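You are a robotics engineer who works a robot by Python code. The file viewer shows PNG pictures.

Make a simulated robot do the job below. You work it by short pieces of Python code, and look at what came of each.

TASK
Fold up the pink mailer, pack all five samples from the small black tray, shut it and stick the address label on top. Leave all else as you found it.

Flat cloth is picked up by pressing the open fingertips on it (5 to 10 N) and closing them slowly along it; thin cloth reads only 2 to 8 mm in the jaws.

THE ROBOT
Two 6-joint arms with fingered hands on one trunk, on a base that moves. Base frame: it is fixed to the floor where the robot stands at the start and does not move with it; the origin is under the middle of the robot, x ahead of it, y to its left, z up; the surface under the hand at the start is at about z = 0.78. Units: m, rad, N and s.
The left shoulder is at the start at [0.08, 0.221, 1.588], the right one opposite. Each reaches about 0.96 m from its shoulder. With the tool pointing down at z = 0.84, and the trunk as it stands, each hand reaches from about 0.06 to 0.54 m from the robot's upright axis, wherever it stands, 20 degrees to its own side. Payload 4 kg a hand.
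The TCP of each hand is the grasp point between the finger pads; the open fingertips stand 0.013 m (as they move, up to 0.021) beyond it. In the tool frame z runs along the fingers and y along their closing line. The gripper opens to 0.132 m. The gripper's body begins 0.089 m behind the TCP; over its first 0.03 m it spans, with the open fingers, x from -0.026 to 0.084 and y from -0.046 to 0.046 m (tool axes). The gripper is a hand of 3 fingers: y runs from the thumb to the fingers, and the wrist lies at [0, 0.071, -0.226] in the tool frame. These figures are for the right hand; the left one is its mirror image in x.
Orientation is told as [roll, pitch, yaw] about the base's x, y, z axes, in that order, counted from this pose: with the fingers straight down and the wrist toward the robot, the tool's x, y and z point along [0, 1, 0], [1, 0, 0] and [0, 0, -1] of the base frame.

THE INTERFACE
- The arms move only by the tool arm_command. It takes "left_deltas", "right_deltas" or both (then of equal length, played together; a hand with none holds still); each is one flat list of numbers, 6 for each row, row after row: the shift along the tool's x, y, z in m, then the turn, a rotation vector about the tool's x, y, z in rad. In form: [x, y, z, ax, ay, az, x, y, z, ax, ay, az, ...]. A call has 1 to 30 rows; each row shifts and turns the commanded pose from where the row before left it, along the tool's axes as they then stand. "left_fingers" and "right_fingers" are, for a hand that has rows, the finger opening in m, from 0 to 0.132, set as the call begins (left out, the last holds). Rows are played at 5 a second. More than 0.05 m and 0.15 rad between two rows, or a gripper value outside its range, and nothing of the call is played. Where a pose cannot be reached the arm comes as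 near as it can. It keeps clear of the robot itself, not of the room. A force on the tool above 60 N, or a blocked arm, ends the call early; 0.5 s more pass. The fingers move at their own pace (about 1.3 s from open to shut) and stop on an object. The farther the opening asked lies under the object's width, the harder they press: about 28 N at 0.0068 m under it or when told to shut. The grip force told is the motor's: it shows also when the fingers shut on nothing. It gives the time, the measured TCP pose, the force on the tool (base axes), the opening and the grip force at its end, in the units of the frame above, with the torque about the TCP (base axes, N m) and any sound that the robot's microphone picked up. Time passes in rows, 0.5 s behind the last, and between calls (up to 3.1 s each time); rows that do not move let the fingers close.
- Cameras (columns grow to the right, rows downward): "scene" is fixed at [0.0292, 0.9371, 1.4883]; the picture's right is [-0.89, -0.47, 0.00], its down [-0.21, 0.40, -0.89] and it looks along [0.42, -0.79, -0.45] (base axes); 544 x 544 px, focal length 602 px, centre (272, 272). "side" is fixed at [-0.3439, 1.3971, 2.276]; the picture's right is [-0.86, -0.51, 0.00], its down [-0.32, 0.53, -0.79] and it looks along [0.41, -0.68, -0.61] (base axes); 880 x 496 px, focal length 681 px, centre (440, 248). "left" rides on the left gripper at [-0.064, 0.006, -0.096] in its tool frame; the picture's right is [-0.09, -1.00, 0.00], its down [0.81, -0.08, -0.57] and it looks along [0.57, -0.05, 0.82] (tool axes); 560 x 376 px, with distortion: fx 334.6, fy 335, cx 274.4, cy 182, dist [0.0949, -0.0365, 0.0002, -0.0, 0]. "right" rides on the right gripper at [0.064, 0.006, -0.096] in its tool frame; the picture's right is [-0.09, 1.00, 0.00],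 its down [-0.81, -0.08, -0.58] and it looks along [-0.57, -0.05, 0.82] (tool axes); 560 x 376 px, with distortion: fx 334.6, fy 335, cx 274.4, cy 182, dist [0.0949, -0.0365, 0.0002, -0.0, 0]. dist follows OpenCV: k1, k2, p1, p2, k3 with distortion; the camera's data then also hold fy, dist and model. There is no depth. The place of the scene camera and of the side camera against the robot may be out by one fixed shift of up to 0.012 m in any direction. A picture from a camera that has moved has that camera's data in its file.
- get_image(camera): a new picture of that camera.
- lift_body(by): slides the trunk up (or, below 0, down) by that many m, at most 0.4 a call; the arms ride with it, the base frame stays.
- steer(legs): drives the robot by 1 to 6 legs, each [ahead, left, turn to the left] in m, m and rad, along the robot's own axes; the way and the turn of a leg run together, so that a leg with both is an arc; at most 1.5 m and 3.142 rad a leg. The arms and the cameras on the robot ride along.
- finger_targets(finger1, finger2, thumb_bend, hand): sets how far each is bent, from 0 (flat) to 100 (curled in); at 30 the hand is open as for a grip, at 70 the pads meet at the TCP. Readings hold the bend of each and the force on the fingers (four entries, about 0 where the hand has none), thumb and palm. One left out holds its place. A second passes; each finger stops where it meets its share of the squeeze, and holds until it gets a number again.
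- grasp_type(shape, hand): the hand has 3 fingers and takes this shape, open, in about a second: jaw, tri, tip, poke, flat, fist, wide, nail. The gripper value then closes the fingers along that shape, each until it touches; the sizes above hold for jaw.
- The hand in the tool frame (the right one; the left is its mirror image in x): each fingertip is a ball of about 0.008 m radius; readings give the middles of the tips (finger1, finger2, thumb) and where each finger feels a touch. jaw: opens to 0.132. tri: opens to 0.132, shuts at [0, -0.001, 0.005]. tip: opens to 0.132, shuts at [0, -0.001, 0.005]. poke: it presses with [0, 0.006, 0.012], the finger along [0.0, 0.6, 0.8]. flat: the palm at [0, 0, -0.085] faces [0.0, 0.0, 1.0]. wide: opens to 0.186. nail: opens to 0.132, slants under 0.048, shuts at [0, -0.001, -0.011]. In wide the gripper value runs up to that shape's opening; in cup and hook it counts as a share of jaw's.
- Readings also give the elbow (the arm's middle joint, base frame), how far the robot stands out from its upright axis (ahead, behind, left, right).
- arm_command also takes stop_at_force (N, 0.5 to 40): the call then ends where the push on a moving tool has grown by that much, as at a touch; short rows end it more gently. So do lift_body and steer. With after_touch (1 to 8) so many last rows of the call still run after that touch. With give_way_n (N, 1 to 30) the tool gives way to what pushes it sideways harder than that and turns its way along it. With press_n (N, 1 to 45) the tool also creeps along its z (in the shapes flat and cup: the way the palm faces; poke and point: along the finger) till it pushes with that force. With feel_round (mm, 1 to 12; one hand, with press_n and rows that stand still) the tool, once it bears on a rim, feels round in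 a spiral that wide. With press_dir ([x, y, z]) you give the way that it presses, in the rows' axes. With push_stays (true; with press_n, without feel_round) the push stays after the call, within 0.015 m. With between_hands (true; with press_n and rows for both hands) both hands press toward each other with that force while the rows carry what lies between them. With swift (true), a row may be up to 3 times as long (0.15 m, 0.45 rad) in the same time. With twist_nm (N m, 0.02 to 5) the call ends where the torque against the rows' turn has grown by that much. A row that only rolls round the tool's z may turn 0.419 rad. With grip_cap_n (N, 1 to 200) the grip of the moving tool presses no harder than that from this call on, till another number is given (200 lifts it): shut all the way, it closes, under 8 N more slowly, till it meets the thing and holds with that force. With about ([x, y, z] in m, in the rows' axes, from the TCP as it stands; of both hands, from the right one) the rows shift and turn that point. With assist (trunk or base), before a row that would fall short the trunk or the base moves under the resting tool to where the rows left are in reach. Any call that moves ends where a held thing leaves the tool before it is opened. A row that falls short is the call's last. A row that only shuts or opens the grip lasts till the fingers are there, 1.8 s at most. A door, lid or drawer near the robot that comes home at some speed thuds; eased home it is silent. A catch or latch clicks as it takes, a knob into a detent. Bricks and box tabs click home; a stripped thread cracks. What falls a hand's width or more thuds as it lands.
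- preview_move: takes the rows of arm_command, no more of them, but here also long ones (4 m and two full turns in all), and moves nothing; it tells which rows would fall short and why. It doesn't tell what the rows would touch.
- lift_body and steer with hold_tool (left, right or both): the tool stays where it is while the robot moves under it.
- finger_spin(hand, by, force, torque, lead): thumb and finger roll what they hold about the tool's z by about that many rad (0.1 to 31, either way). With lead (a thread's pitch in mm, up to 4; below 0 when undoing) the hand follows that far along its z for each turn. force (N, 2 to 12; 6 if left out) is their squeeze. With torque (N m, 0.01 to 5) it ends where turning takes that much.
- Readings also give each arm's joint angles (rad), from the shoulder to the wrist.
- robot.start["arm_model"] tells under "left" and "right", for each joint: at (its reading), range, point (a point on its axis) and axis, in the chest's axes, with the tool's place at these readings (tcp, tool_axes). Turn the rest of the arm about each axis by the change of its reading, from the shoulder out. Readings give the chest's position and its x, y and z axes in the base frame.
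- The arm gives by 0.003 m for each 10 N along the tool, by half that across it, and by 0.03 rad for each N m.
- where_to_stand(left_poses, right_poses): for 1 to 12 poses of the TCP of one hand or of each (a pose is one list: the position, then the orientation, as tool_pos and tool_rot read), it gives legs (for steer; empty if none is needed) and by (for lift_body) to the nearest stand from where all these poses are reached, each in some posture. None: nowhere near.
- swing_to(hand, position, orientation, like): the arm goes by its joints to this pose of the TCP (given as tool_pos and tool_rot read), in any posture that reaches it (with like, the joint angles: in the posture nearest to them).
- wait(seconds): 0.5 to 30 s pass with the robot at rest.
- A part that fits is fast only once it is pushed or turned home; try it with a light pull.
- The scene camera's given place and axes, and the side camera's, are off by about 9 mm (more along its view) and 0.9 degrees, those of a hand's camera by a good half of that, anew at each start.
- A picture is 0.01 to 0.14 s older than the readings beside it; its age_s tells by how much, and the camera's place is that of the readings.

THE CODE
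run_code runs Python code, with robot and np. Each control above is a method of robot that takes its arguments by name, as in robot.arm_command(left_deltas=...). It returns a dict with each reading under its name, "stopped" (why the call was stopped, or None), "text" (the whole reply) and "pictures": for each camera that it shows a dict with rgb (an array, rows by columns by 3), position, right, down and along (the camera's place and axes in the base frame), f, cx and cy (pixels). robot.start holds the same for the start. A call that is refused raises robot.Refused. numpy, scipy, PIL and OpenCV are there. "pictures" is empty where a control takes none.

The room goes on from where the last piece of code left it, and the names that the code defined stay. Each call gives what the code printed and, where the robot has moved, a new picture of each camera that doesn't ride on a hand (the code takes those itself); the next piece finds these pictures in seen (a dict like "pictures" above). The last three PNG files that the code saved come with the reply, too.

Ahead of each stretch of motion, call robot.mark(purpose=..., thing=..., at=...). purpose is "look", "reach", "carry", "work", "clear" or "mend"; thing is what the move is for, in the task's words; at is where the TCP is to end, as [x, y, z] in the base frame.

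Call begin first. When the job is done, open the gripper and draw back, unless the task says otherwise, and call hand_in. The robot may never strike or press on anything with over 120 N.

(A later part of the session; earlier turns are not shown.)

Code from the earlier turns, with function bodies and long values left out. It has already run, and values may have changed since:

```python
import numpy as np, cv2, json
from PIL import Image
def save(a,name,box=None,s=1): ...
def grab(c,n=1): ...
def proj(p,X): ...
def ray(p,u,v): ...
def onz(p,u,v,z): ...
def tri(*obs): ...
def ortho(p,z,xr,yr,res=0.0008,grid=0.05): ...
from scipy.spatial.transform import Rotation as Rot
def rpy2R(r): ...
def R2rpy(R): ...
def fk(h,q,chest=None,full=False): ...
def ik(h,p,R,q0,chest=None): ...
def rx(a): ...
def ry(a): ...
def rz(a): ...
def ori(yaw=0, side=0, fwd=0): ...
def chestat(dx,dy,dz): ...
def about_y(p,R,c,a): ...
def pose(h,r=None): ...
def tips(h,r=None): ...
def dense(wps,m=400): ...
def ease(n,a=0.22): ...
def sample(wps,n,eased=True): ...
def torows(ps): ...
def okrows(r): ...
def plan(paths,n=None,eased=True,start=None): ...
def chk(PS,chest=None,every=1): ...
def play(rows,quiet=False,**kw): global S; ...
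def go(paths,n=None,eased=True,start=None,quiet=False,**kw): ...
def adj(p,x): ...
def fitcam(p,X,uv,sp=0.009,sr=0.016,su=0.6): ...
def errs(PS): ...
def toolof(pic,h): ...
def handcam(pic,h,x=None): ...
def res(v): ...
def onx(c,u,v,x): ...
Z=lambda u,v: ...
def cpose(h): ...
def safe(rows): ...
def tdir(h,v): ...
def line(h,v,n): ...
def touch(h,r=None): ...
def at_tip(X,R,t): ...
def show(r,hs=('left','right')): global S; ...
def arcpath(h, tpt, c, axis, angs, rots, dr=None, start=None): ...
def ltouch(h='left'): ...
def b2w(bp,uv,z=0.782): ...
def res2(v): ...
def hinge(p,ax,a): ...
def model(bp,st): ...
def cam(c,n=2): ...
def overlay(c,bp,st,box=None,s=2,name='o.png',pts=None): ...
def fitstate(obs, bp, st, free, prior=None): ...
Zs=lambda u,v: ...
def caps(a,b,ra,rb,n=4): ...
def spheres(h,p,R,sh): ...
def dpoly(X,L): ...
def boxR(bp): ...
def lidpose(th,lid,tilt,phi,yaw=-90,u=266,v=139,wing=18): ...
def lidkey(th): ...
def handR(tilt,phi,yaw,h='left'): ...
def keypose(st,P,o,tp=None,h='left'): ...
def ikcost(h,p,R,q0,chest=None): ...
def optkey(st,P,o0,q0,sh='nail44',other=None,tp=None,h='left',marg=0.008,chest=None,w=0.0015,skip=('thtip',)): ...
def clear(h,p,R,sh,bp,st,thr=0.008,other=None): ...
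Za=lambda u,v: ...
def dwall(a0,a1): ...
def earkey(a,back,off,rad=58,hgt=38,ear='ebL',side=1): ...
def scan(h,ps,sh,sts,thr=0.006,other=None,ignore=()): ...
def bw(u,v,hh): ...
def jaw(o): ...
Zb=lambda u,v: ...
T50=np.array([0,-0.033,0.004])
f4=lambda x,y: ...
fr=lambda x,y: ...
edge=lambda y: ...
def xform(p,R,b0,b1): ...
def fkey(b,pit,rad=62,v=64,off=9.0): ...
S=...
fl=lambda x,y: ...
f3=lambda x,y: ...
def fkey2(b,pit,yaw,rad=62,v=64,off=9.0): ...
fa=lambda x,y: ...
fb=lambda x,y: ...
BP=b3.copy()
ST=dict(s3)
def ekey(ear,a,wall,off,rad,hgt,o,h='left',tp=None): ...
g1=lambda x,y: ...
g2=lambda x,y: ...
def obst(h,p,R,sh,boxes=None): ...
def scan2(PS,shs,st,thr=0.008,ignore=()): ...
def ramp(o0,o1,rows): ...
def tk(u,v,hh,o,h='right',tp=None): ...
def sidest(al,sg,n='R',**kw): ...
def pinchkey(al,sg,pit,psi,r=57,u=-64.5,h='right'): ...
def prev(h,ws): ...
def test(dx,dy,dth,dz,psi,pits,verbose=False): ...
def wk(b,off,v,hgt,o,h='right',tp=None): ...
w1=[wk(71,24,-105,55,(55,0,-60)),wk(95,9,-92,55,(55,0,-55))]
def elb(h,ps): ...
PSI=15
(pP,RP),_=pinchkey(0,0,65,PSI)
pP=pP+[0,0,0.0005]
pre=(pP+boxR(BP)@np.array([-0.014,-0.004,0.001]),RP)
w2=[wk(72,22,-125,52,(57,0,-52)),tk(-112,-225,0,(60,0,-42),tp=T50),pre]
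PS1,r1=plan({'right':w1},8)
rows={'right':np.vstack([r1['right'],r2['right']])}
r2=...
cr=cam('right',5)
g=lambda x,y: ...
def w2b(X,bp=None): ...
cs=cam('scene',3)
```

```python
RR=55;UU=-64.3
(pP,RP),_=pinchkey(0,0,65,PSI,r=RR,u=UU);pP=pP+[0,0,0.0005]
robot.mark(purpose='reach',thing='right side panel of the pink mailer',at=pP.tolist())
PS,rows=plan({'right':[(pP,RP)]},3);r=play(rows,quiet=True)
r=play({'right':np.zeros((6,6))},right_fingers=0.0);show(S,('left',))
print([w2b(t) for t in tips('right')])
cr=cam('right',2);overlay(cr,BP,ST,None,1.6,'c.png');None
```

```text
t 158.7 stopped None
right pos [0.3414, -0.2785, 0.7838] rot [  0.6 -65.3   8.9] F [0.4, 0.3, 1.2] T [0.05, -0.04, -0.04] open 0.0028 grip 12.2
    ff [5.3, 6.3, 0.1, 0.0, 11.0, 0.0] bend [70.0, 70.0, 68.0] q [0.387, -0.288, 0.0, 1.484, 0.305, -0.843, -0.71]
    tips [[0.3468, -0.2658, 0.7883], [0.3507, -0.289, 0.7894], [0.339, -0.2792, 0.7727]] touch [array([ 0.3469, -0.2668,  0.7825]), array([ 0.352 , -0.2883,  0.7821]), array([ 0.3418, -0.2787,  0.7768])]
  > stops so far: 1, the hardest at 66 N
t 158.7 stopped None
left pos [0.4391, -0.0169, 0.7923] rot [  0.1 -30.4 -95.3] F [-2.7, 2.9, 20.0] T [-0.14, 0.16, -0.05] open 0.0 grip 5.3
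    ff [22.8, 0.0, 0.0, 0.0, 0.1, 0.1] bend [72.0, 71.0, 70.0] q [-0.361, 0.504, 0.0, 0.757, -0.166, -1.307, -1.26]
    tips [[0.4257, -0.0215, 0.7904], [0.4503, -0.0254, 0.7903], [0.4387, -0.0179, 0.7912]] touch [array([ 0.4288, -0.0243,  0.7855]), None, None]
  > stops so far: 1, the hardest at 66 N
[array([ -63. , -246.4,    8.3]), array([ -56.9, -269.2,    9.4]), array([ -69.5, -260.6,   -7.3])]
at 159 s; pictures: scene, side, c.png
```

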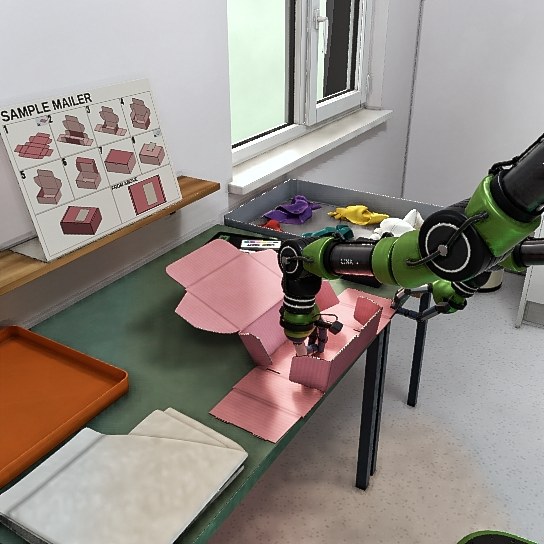

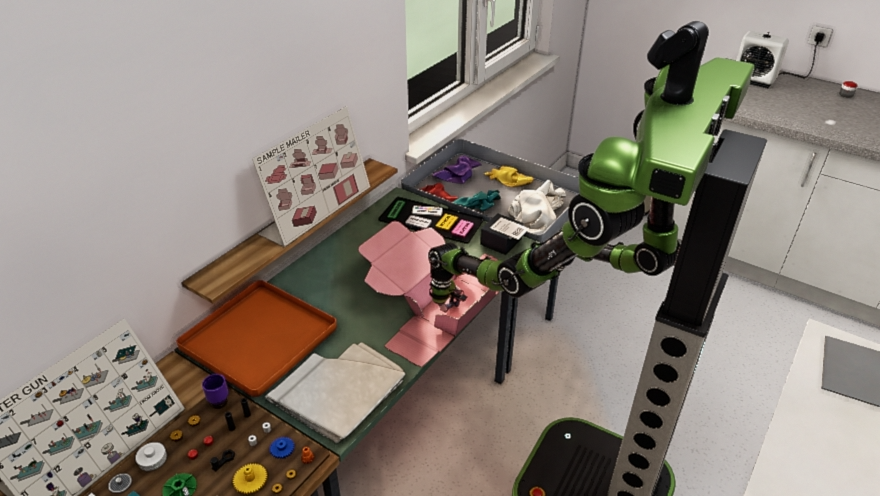

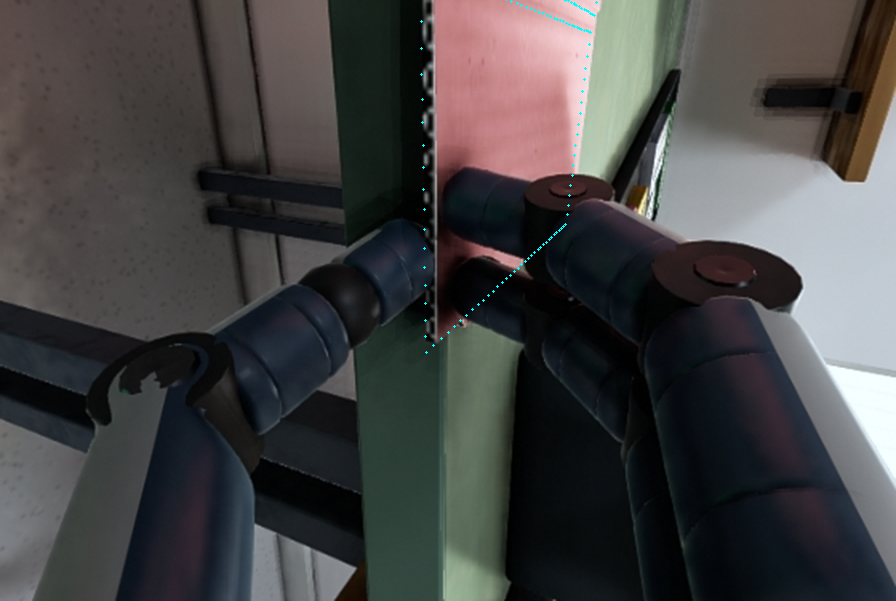

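```python
RR=54.7;UU=-64.7;PSI=14.5
def pk(al,sg,pit): return pinchkey(al,sg,pit,PSI,r=RR,u=UU)
print(np.round((pk(0,0,65)[0][0]-pose('right')[0])*1000,1))
ws=[pk(4,10,66)[0],pk(6,26,67)[0],pk(7,44,71)[0]]
robot.mark(purpose='work',thing='right side panel of the pink mailer (pre-fold its double crease)',at=pk(8,88,80)[0][0].tolist())
PS,rows=plan({'right':ws},11);rows={'right':np.vstack([np.zeros((2,6)),rows['right']])}
if safe(rows): r=play(rows,right_fingers=0.0,grip_cap_n=200);show(S,('left',))
st=sidest(7,44)
cs=cam('scene',3);cr=cam('right',2)
overlay(cs,BP,st,(250,230,450,410),4.5,'b.png');overlay(cr,BP,st,None,1.6,'c.png');None
```

```text
[-1.5 -0.5 -0.9]
t 161.9 stopped None
right pos [0.3422, -0.2578, 0.8387] rot [-62.6 -32.3  62.8] F [1.9, -2.6, 1.1] T [0.08, -0.03, 0.13] open 0.0028 grip 27.9
    ff [13.4, 10.1, 0.0, 0.0, 24.4, 0.0] bend [71.0, 71.0, 68.0] q [-0.267, -0.342, 0.0, 1.592, -0.941, -1.108, 0.25]
    tips [[0.3473, -0.2454, 0.8321], [0.3509, -0.2622, 0.8483], [0.3408, -0.2653, 0.833]] touch [array([ 0.3457, -0.2501,  0.8285]), array([ 0.3487, -0.2662,  0.8442]), array([ 0.3409, -0.2612,  0.8362])]
  > stops so far: 1, the hardest at 66 N
t 161.9 stopped None
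left pos [0.4391, -0.0172, 0.7923] rot [ -0.1 -30.4 -95.3] F [-2.3, 3.0, 20.9] T [-0.11, 0.16, -0.06] open 0.0 grip 4.5
    ff [23.0, 0.1, 0.1, 0.0, 0.0, 0.1] bend [72.0, 71.0, 70.0] q [-0.361, 0.504, 0.0, 0.757, -0.166, -1.307, -1.26]
    tips [[0.4257, -0.0218, 0.7904], [0.4502, -0.0257, 0.7903], [0.4387, -0.0182, 0.7912]] touch [array([ 0.4291, -0.0243,  0.7846]), None, None]
  > stops so far: 1, the hardest at 66 N
at 162 s; pictures: scene, side, b.png, c.png
```

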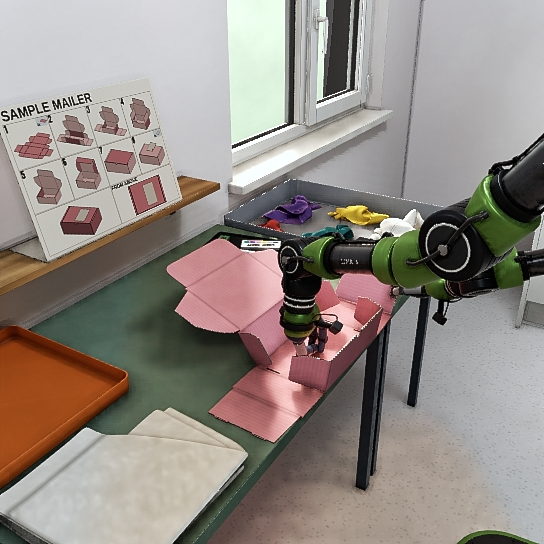

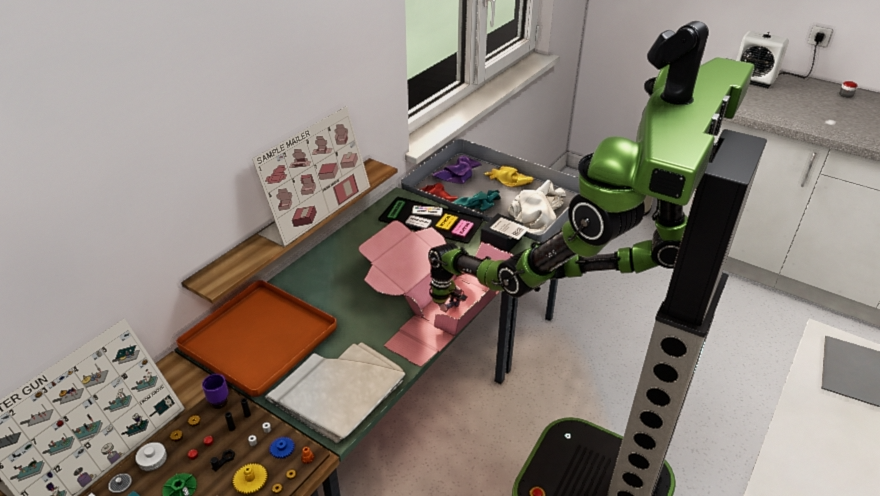

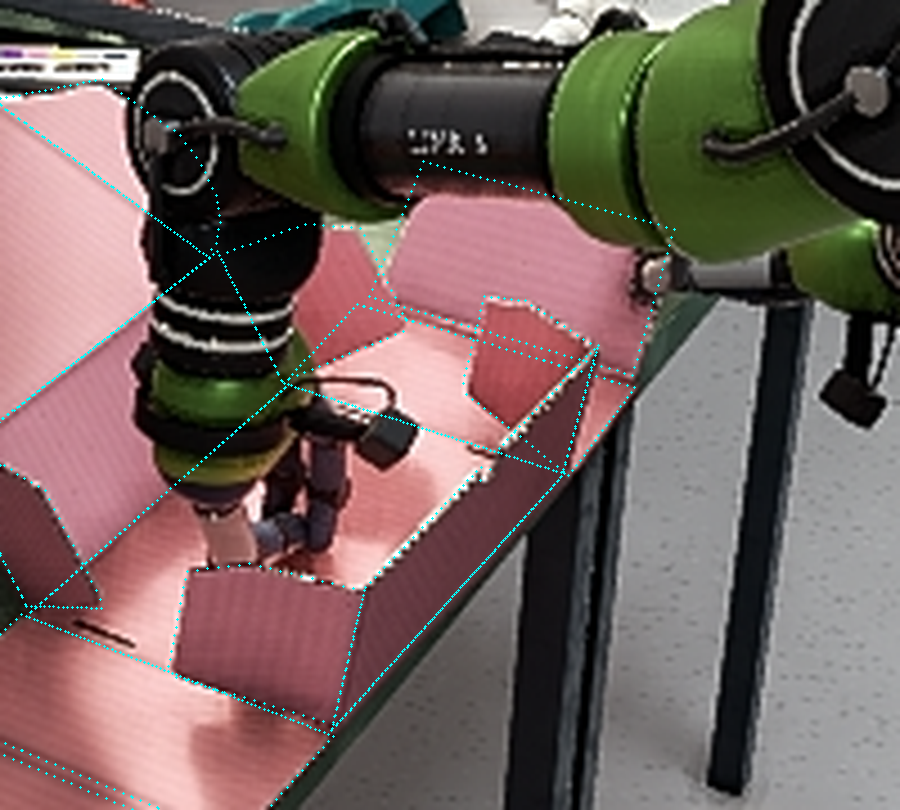

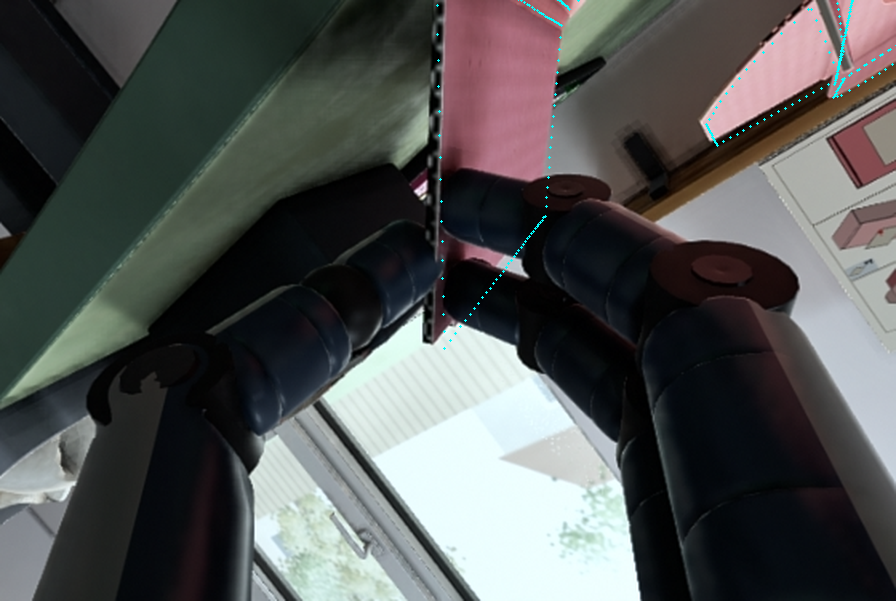

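```python
ks=[(7,68,77),(8,96,84),(28,84,88),(55,60,92),(86,30,95)]
ws=[pk(*k)[0] for k in ks];othL=spheres('left',*pose('left'),'jaw0')
for k,(p,R) in zip(ks,ws): print(k,[x for x in clear('right',p,R,'jaw0',BP,sidest(k[0],k[1]),thr=0.01,other=othL) if x[1] not in('inR','table')])
PS,rows=plan({'right':ws[:2]},9);PS2,rows2=plan({'right':ws[2:]},14,start={'right':ws[1]})
if safe({'right':np.vstack([rows['right'],rows2['right']])}):
    r=play(rows);cr=cam('right',2);im1=overlay(cr,BP,sidest(8,96),None,1.6,None)
    ff=r['right_finger forces']
    if not r['stopped'] and ff[4]>15 and np.linalg.norm(r['right_contact_force'])<10:
        robot.mark(purpose='work',thing='right side wall of the pink mailer (raise it)',at=ws[-1][0].tolist())
        r=play(rows2);show(S,('left',))
    st=sidest(86,30)
    cs=cam('scene',3);cr=cam('right',2);cd=cam('side',3)
    overlay(cs,BP,st,(250,230,450,410),4.5,'b.png');overlay(cd,BP,st,(400,220,540,350),6,'a.png');Image.fromarray(np.vstack([im1,overlay(cr,BP,st,None,1.6,None)])).save('c.png')
```

```text
(7, 68, 77) []
(8, 96, 84) []
(28, 84, 88) []
(55, 60, 92) []
(86, 30, 95) []
t 164.3 stopped None
right pos [0.3454, -0.2061, 0.8493] rot [-76.8  15.8  78.4] F [2.9, -1.6, 0.2] T [-0.03, -0.02, 0.02] open 0.0032 grip 27.9
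    ff [11.0, 12.3, 0.0, 0.1, 25.2, 0.0] bend [71.0, 71.0, 68.0] q [-0.616, -0.168, 0.0, 1.164, -1.587, -1.557, 0.218]
    tips [[0.3471, -0.2045, 0.8354], [0.3549, -0.1987, 0.8577], [0.3459, -0.214, 0.8513]] touch [array([ 0.3461, -0.2094,  0.8371]), array([ 0.3539, -0.2046,  0.8591]), array([ 0.3458, -0.2092,  0.8499])]
  > stops so far: 1, the hardest at 66 N
t 167.7 stopped None
right pos [0.3555, -0.1178, 0.9145] rot [-72.7  24.9  89.8] F [1.6, -2.2, -1.9] T [-0.07, 0.01, 0.05] open 0.0036 grip 28.0
    ff [10.8, 13.7, 0.1, 0.0, 25.4, 0.1] bend [71.0, 71.0, 68.0] q [-0.801, -0.197, 0.0, 1.417, -1.637, -1.578, -0.168]
    tips [[0.3558, -0.1189, 0.9009], [0.3641, -0.1077, 0.9208], [0.3568, -0.1254, 0.9174]] touch [array([ 0.3559, -0.1221,  0.9039]), array([ 0.3634, -0.1127,  0.9233]), array([ 0.3579, -0.1197,  0.9152])]
  > stops so far: 1, the hardest at 66 N
t 167.7 stopped None
left pos [0.4391, -0.0173, 0.7923] rot [ -0.1 -30.4 -95.3] F [-3.6, 1.7, 19.5] T [-0.14, 0.15, -0.04] open 0.0 grip 5.0
    ff [0.1, 0.0, 0.0, 0.0, 0.0, 0.0] bend [72.0, 71.0, 70.0] q [-0.361, 0.503, 0.0, 0.759, -0.166, -1.309, -1.26]
    tips [[0.4257, -0.0219, 0.7904], [0.4502, -0.0258, 0.7903], [0.4387, -0.0183, 0.7912]] touch None
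  > stops so far: 1, the hardest at 66 N
at 168 s; pictures: scene, side, b.png, a.png, c.png
```

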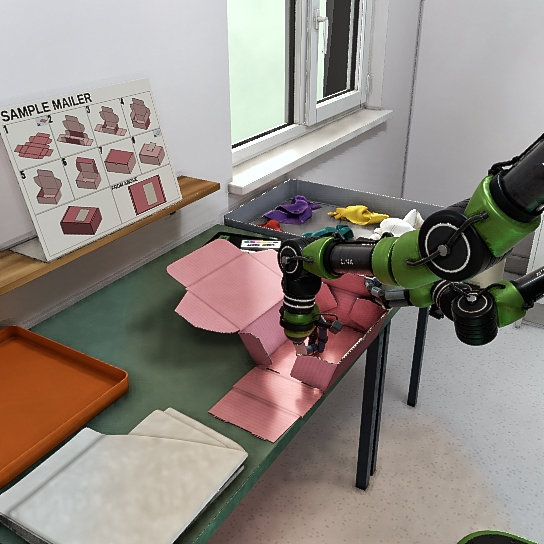

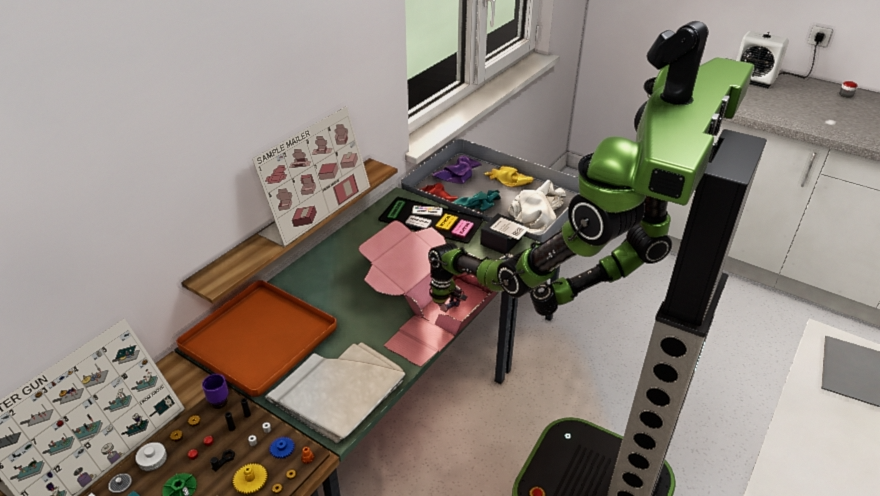

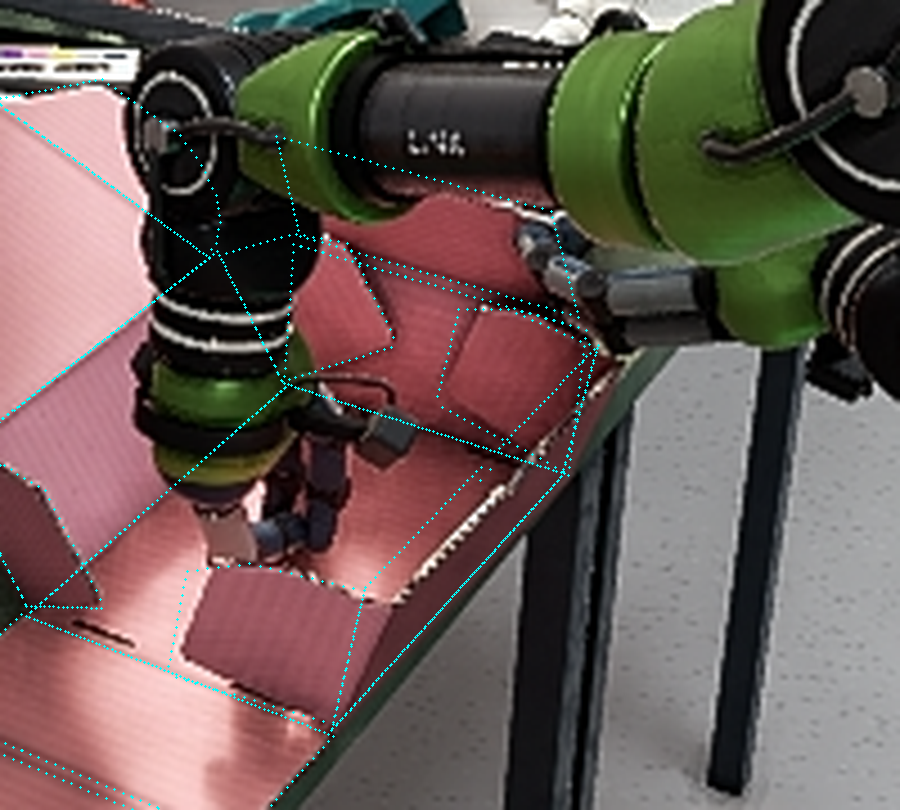

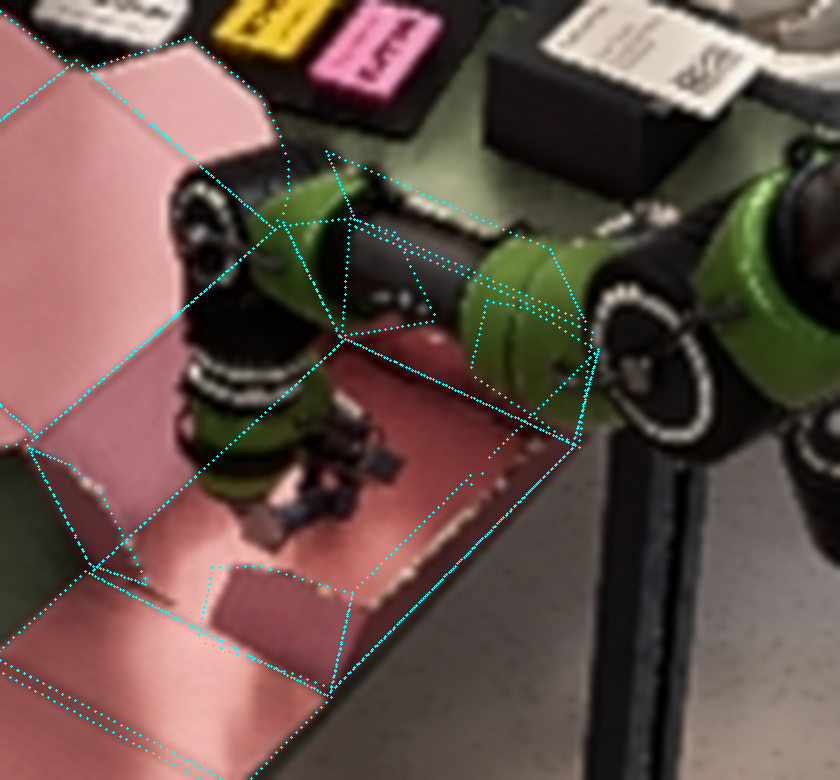

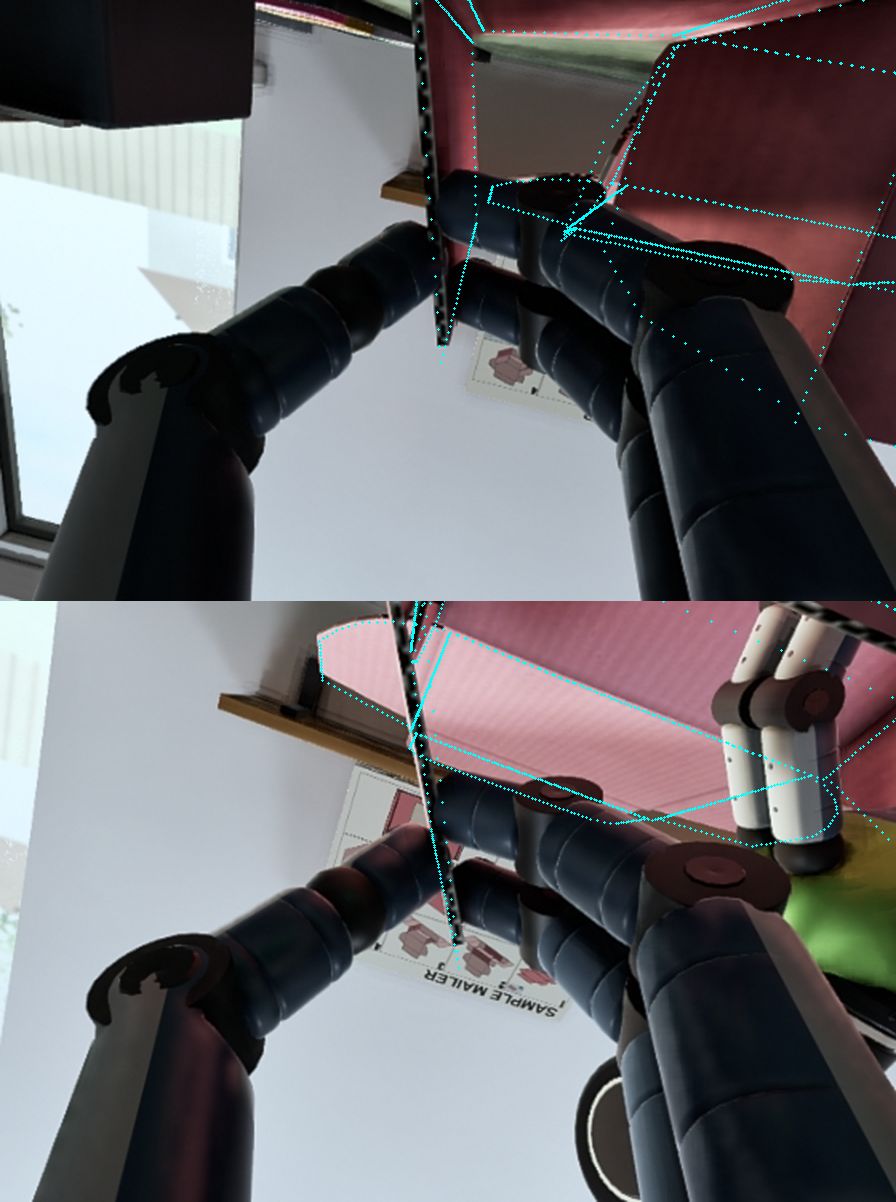

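```python
ST.update(front=67.)
(pE,RE),stE=pk(52,48,92)
REST=sidest(50,50)
back_=boxR(BP)@np.array([-1,0,0.])
w0=[pk(68,40,94)[0],(pE,RE)]
wn=[(pE+0.035*back_,RE)]
Rm=Rot.from_matrix(RE).as_matrix();n1=wk(67,24,-100,55,(58,0,-50));n2=wk(94,9,-92,55,(56,0,-52))
print('turn',np.degrees(Rot.from_matrix(RE.T@n1[1]).magnitude()))
from scipy.spatial.transform import Slerp
def mid(Ra,Rb,t): return Slerp([0,1],Rot.from_matrix([Ra,Rb]))(t).as_matrix()
wn=[(pE+0.034*back_,mid(RE,n1[1],0.06)),(bw(-128,-125,108),mid(RE,n1[1],0.55)),n1,n2]
PS,rows=plan({'right':wn},12,start={'right':(pE,RE)});print(len(rows['right']))
scan2({'right':PS['right'][:-3]},{'right':'jaw50','left':'jaw0'},REST,thr=0.01)
print(elb('right',w0+wn));print(prev('right',w0+wn)[:300])
```

```text
turn 90.34866742133804
19
  near: {}
[(31.0, -258.0, -1.47), (16.0, -262.0, -1.39), (-3.0, -287.0, -1.44), (-47.0, -280.0, -1.19), (-2.0, -221.0, -1.24), (41.0, -220.0, -1.34)]
every row is in reach
right fingertips at the last pose, as now bent (base frame): [[0.348, -0.086, 0.868], [0.366, -0.102, 0.869], [0.35, -0.102, 0.859]]
at 168 s; pictures: scene, side
```

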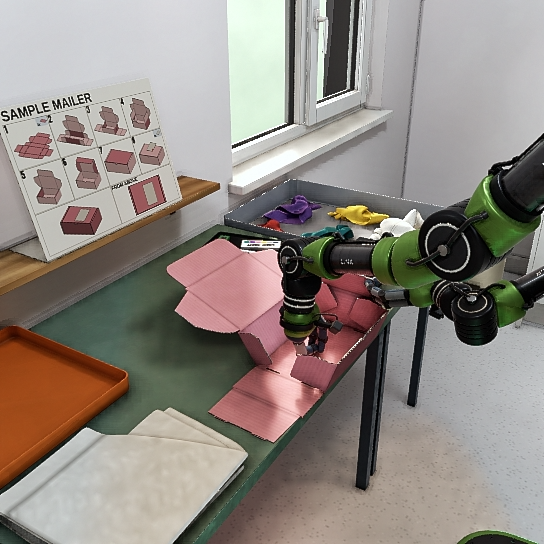

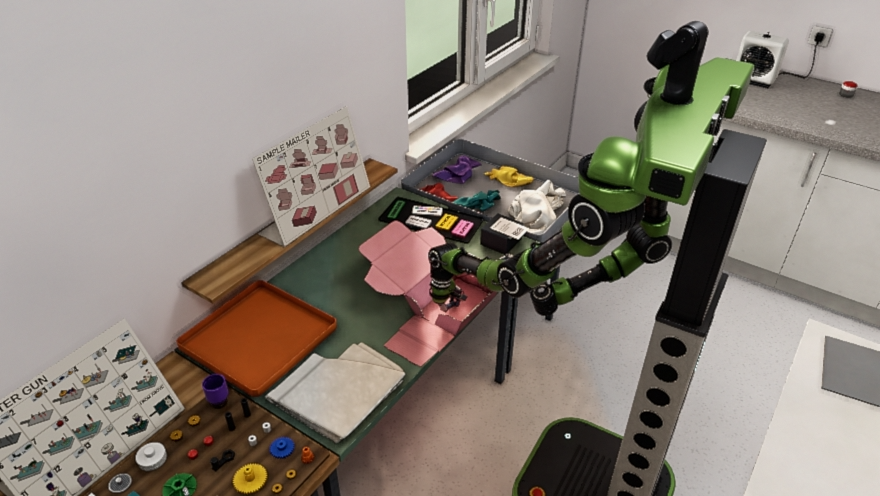

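```python
robot.mark(purpose='work',thing='right side wall of the pink mailer (ease it to its rest)',at=pE.tolist())
PS,rows=plan({'right':w0},6);r=play(rows)
robot.mark(purpose='mend',thing='front wall of the pink mailer (stand it upright again)',at=n2[0].tolist())
PS,rows=plan({'right':wn},18);rows={'right':np.vstack([np.zeros((3,6)),rows['right']])}
if safe(rows): r=play(rows,right_fingers=0.05);show(S,('left',))
st=dict(REST,front=92)
cs=cam('scene',4);cr=cam('right',2);cd=cam('side',4);cl=cam('left',2)
overlay(cs,BP,st,(250,230,450,410),4.5,'b.png');overlay(cd,BP,st,(400,220,540,350),6,'a.png');Image.fromarray(np.vstack([overlay(cl,BP,st,None,1.6,None),overlay(cr,BP,st,None,1.6,None)])).save('c.png')
```

```text
t 169.6 stopped None
right pos [0.35, -0.1778, 0.9044] rot [-75.3   9.3  86.6] F [3.0, -0.9, 1.0] T [0.03, 0.0, 0.07] open 0.0037 grip 27.8
    ff [12.4, 13.2, 0.1, 0.0, 25.8, 0.0] bend [71.0, 71.0, 68.0] q [-0.628, -0.311, 0.0, 1.524, -1.539, -1.403, 0.058]
    tips [[0.351, -0.1753, 0.8911], [0.3586, -0.1702, 0.9136], [0.3509, -0.1859, 0.9053]] touch [array([ 0.3515, -0.1799,  0.8922]), array([ 0.3573, -0.1759,  0.9144]), array([ 0.3517, -0.1799,  0.9042])]
  > stops so far: 1, the hardest at 66 N
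t 175.7 stopped None
right pos [0.3501, -0.1023, 0.8651] rot [  0.1 -55.7  46.2] F [-4.0, -0.6, -2.0] T [-0.03, 0.15, -0.03] open 0.0528 grip 0.0
    ff [0.1, 0.0, 0.1, 0.0, 4.0, 0.0] bend [55.0, 55.0, 53.0] q [-0.044, -0.213, 0.0, 1.754, 0.194, -1.344, -0.785]
    tips [[0.3567, -0.0771, 0.8897], [0.3746, -0.0941, 0.8896], [0.3387, -0.1149, 0.8319]] touch [None, None, array([ 0.3463, -0.1152,  0.8276])]
  > stops so far: 1, the hardest at 66 N
t 175.7 stopped None
left pos [0.4393, -0.0173, 0.7922] rot [  0.1 -30.4 -95.3] F [-0.2, 2.4, 19.4] T [-0.14, 0.19, -0.02] open 0.0 grip 5.2
    ff [22.5, 0.0, 0.1, 0.1, 0.0, 0.0] bend [72.0, 71.0, 70.0] q [-0.361, 0.503, 0.0, 0.757, -0.166, -1.306, -1.258]
    tips [[0.4259, -0.0219, 0.7903], [0.4505, -0.0258, 0.7902], [0.4389, -0.0183, 0.7911]] touch [array([ 0.4281, -0.0243,  0.7845]), None, None]
  > stops so far: 1, the hardest at 66 N
at 176 s; pictures: scene, side, b.png, a.png, c.png
```

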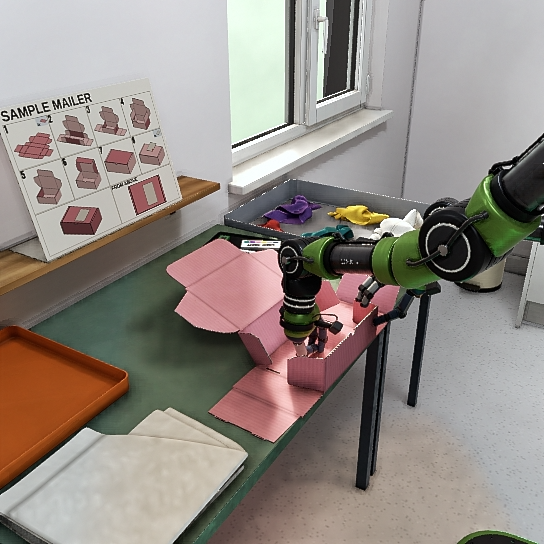

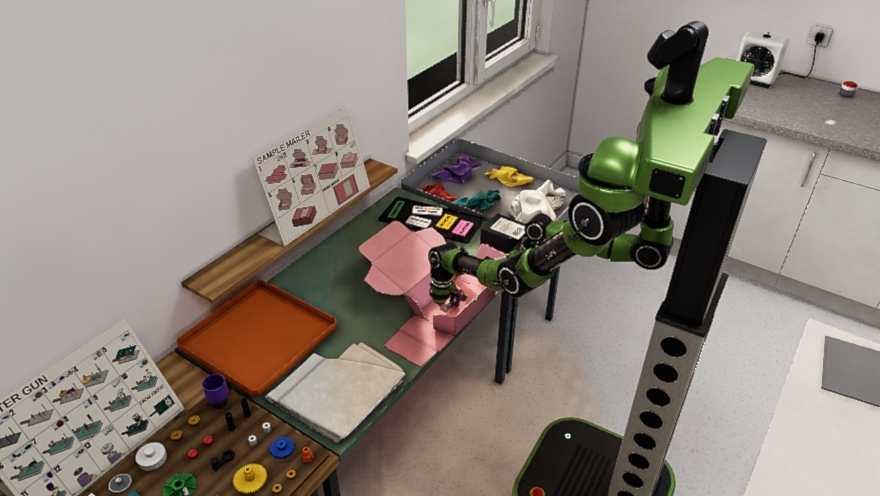

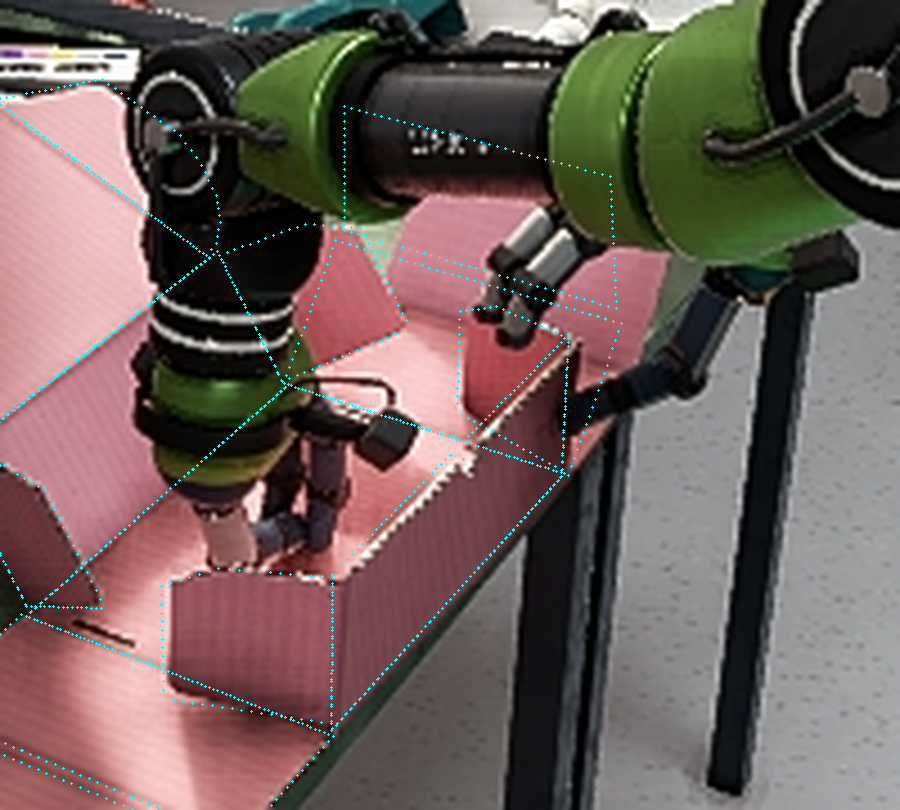

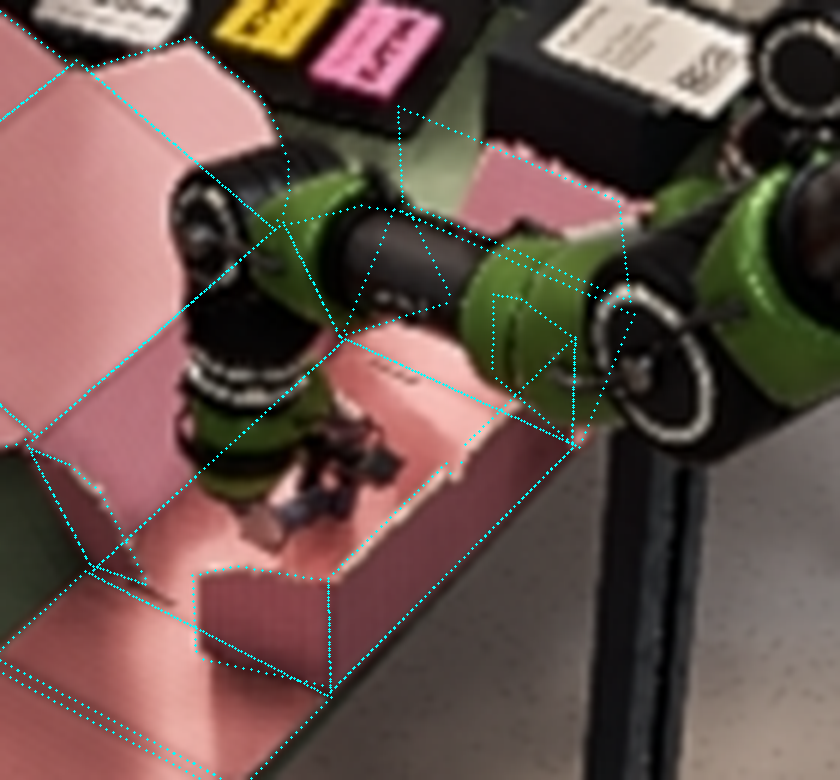

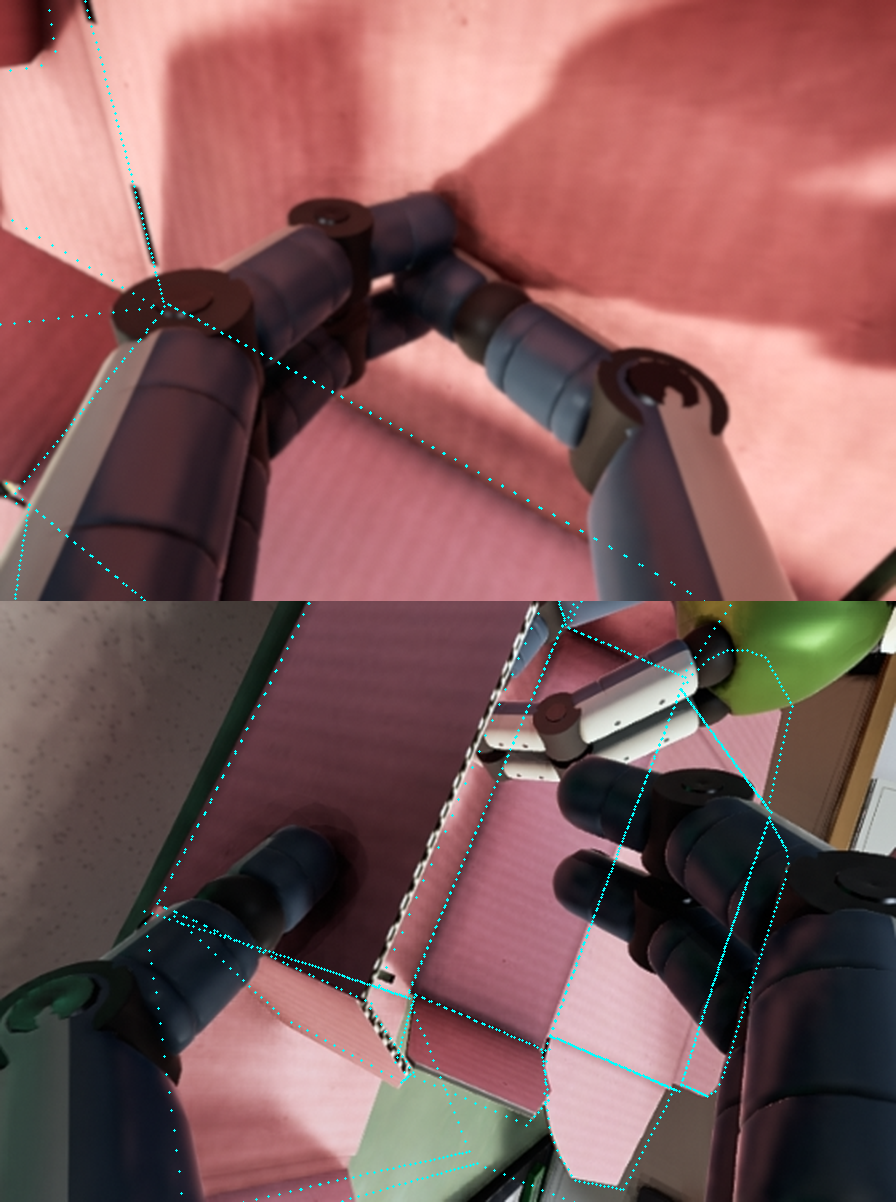

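```python
F50=np.array([0,0.033,0.005])
w=[wk(70,20,-105,56,(56,0,-54)),tk(-122,-175,85,(50,0,-62),tp=T50),tk(-105,-240,150,(44,0,-76),tp=F50),tk(-35,-238,165,(40,0,-88),tp=F50)]
PS,rows=plan({'right':w},14);print(len(rows['right']))
for s_ in (sidest(45,50,front=68),sidest(15,45,front=80),sidest(30,45,front=72)): scan2({'right':PS['right'][3:]},{'right':'jaw50','left':'jaw0'},s_,thr=0.01)
robot.mark(purpose='reach',thing='right side wall of the pink mailer',at=w[-1][0].tolist())
if safe(rows): r=play(rows);show(S,('left',))
st=sidest(40,50,front=70)
cs=cam('scene',4);cr=cam('right',2);cd=cam('side',4);cl=cam('left',2)
overlay(cs,BP,st,(250,230,450,410),4.5,'b.png');overlay(cd,BP,st,(400,220,540,350),6,'a.png');Image.fromarray(np.vstack([overlay(cl,BP,st,None,1.6,None),overlay(cr,BP,st,None,1.6,None)])).save('c.png')
```

```text
14
  near: {}
  near: {}
  near: {}
t 180.0 stopped None
right pos [0.3735, -0.2875, 0.9279] rot [ -0.3 -40.1  82.8] F [-0.2, 0.2, 0.0] T [-0.01, -0.02, 0.03] open 0.049 grip 0.1
    ff [0.0, 0.1, 0.0, 0.1, 0.1, 0.0] bend [55.0, 55.0, 55.0] q [0.368, 0.155, 0.0, 1.637, 0.003, -1.789, -1.805]
    tips [[0.3645, -0.2576, 0.9454], [0.389, -0.2607, 0.9454], [0.3698, -0.3109, 0.9028]] touch None
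  > stops so far: 1, the hardest at 66 N
t 180.0 stopped None
left pos [0.4394, -0.0172, 0.7922] rot [  0.1 -30.4 -95.3] F [-2.2, 1.7, 18.9] T [-0.15, 0.18, -0.02] open 0.0 grip 4.8
    ff [21.3, 0.0, 0.0, 0.0, 0.0, 0.0] bend [72.0, 71.0, 70.0] q [-0.361, 0.499, 0.0, 0.766, -0.166, -1.311, -1.26]
    tips [[0.426, -0.0218, 0.7903], [0.4506, -0.0257, 0.7902], [0.439, -0.0182, 0.7911]] touch [array([ 0.4289, -0.0234,  0.7857]), None, None]
  > stops so far: 1, the hardest at 66 N
at 180 s; pictures: scene, side, b.png, a.png, c.png
```

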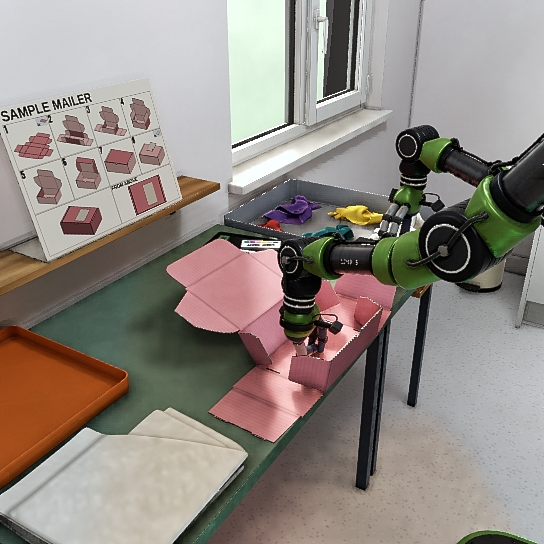

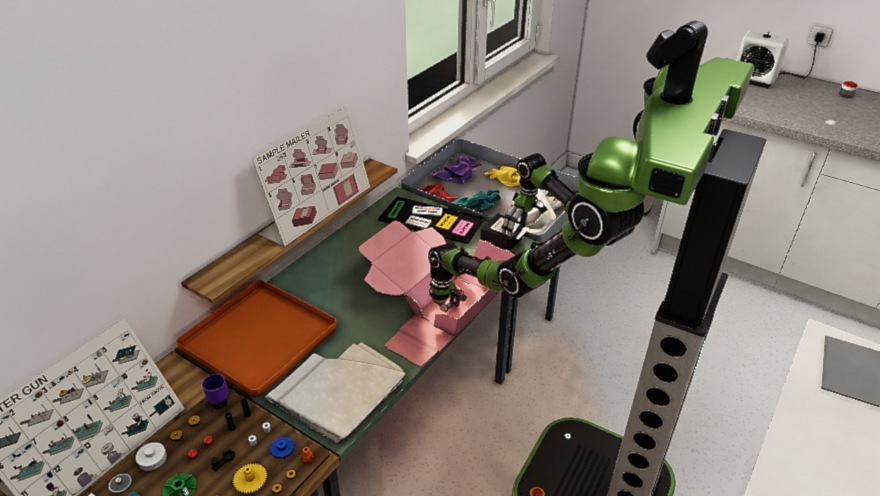

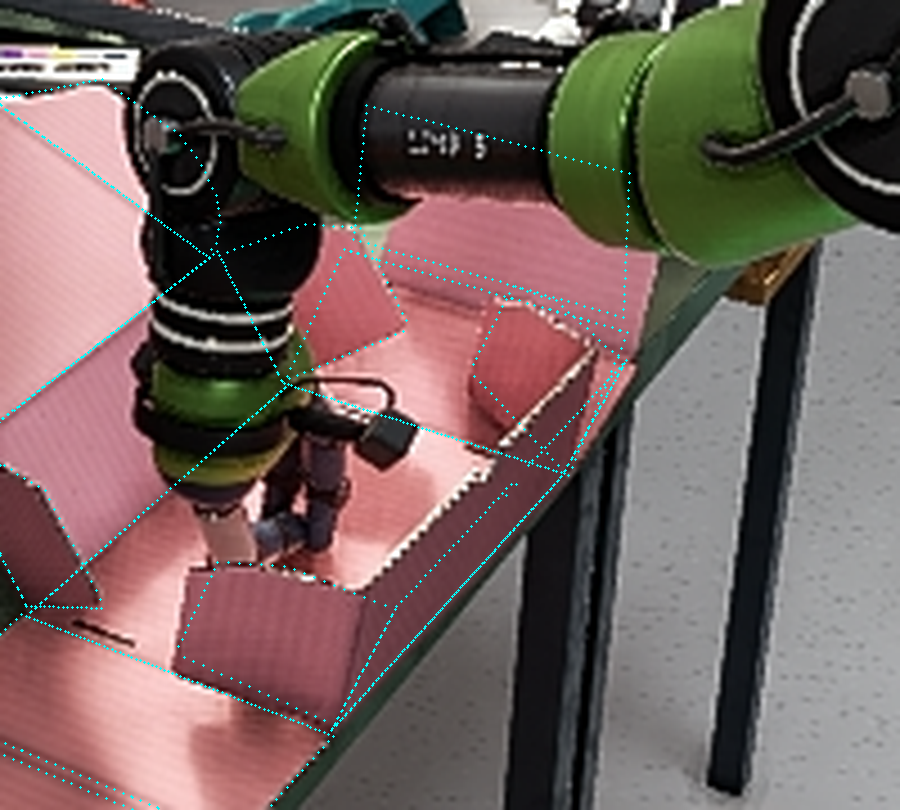

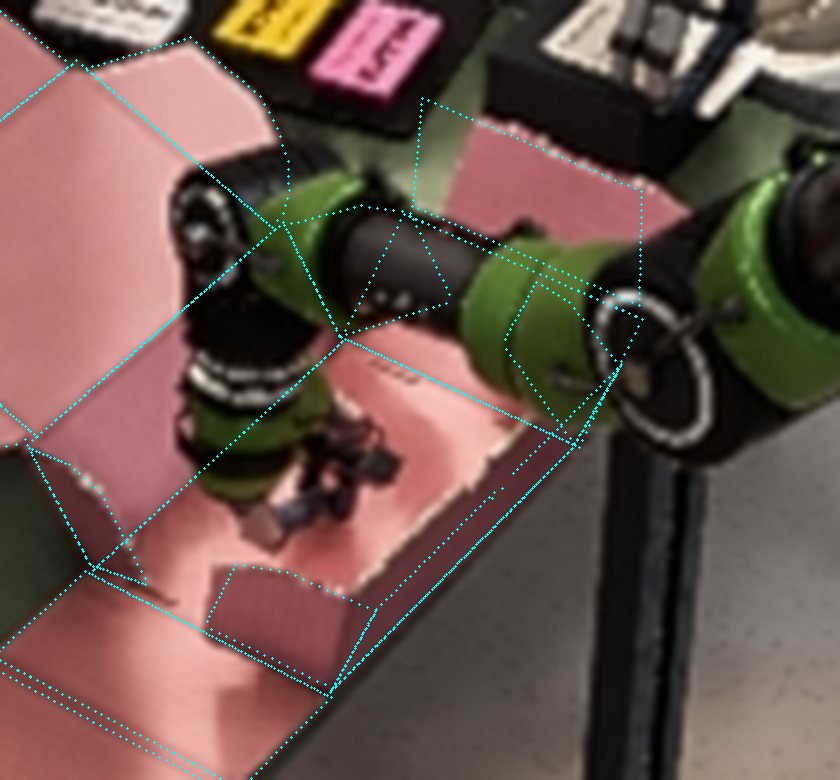

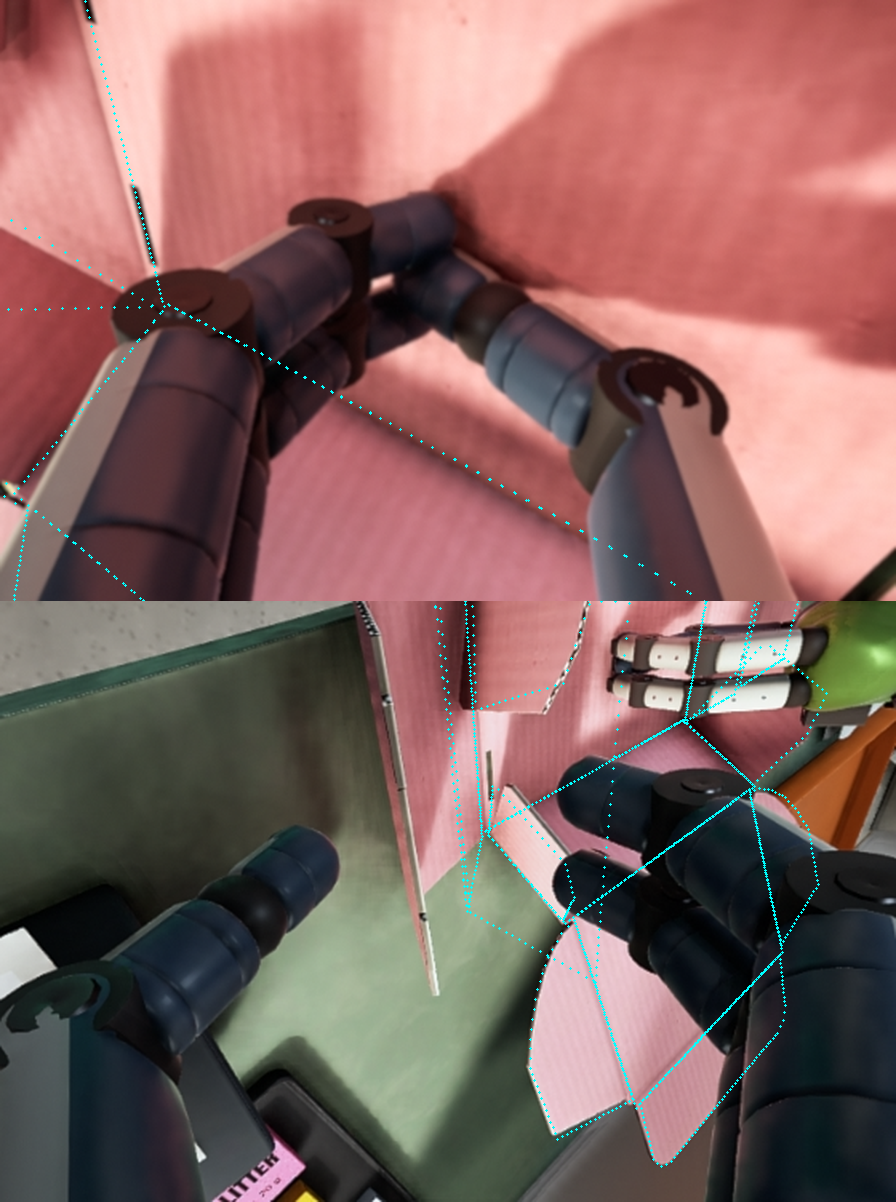

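```python
fa=lambda x,y:(250+x/4.5,230+y/4.5);fb=lambda x,y:(400+x/6,220+y/6)
obs=[(cr,('inR',71.5,-280),fr(435,995)),(cr,('outR',79.5,-198),fr(428,893)),(cd,('inR',71.5,-280),fb(473,121)),(cs,('outR',-79.5,-198),fa(635,367)),(cr,('efR',-138,-189),fr(546,713)),(cr,('efR',-82,-188),fr(470,709)),(cs,('front',-155.7,116),fa(362,592)),(cs,('front',-155.7,-116),fa(597,346)),(cr,('ebR',138,-189),fr(511,786)),(cs,('efR',-138,-189),fa(484,297))]
s0=sidest(15,50,front=81)
b3,s3=fitstate(obs,BP,s0,['outR','inR','front','efR','ebR'])
overlay(cs,BP,s3,(250,230,450,410),4.5,'b.png');overlay(cr,BP,s3,None,1.6,'c.png');None
```

```text
bp [ 0.433  -0.0265] -5.47 {'back': 58.0, 'lid': -35.5, 'wingL': np.float64(3.2), 'ebL': np.float64(70.3), 'flap': np.float64(-5.2), 'ebR': np.float64(69.5), 'front': np.float64(80.4), 'efL': 73.0, 'efR': np.float64(71.9), 'outR': np.float64(18.7), 'spR': 25.0, 'inR': np.float64(15.5)} res [1.0, 4.5, -6.4, 7.2, 0.2, -2.1, -0.0, -0.6, 2.0, 0.5, -2.3, 1.6, 1.1, -0.7, 0.6, 0.0, 36.2, 47.8, -0.3, -0.0]
at 180 s; pictures: b.png, c.png
```

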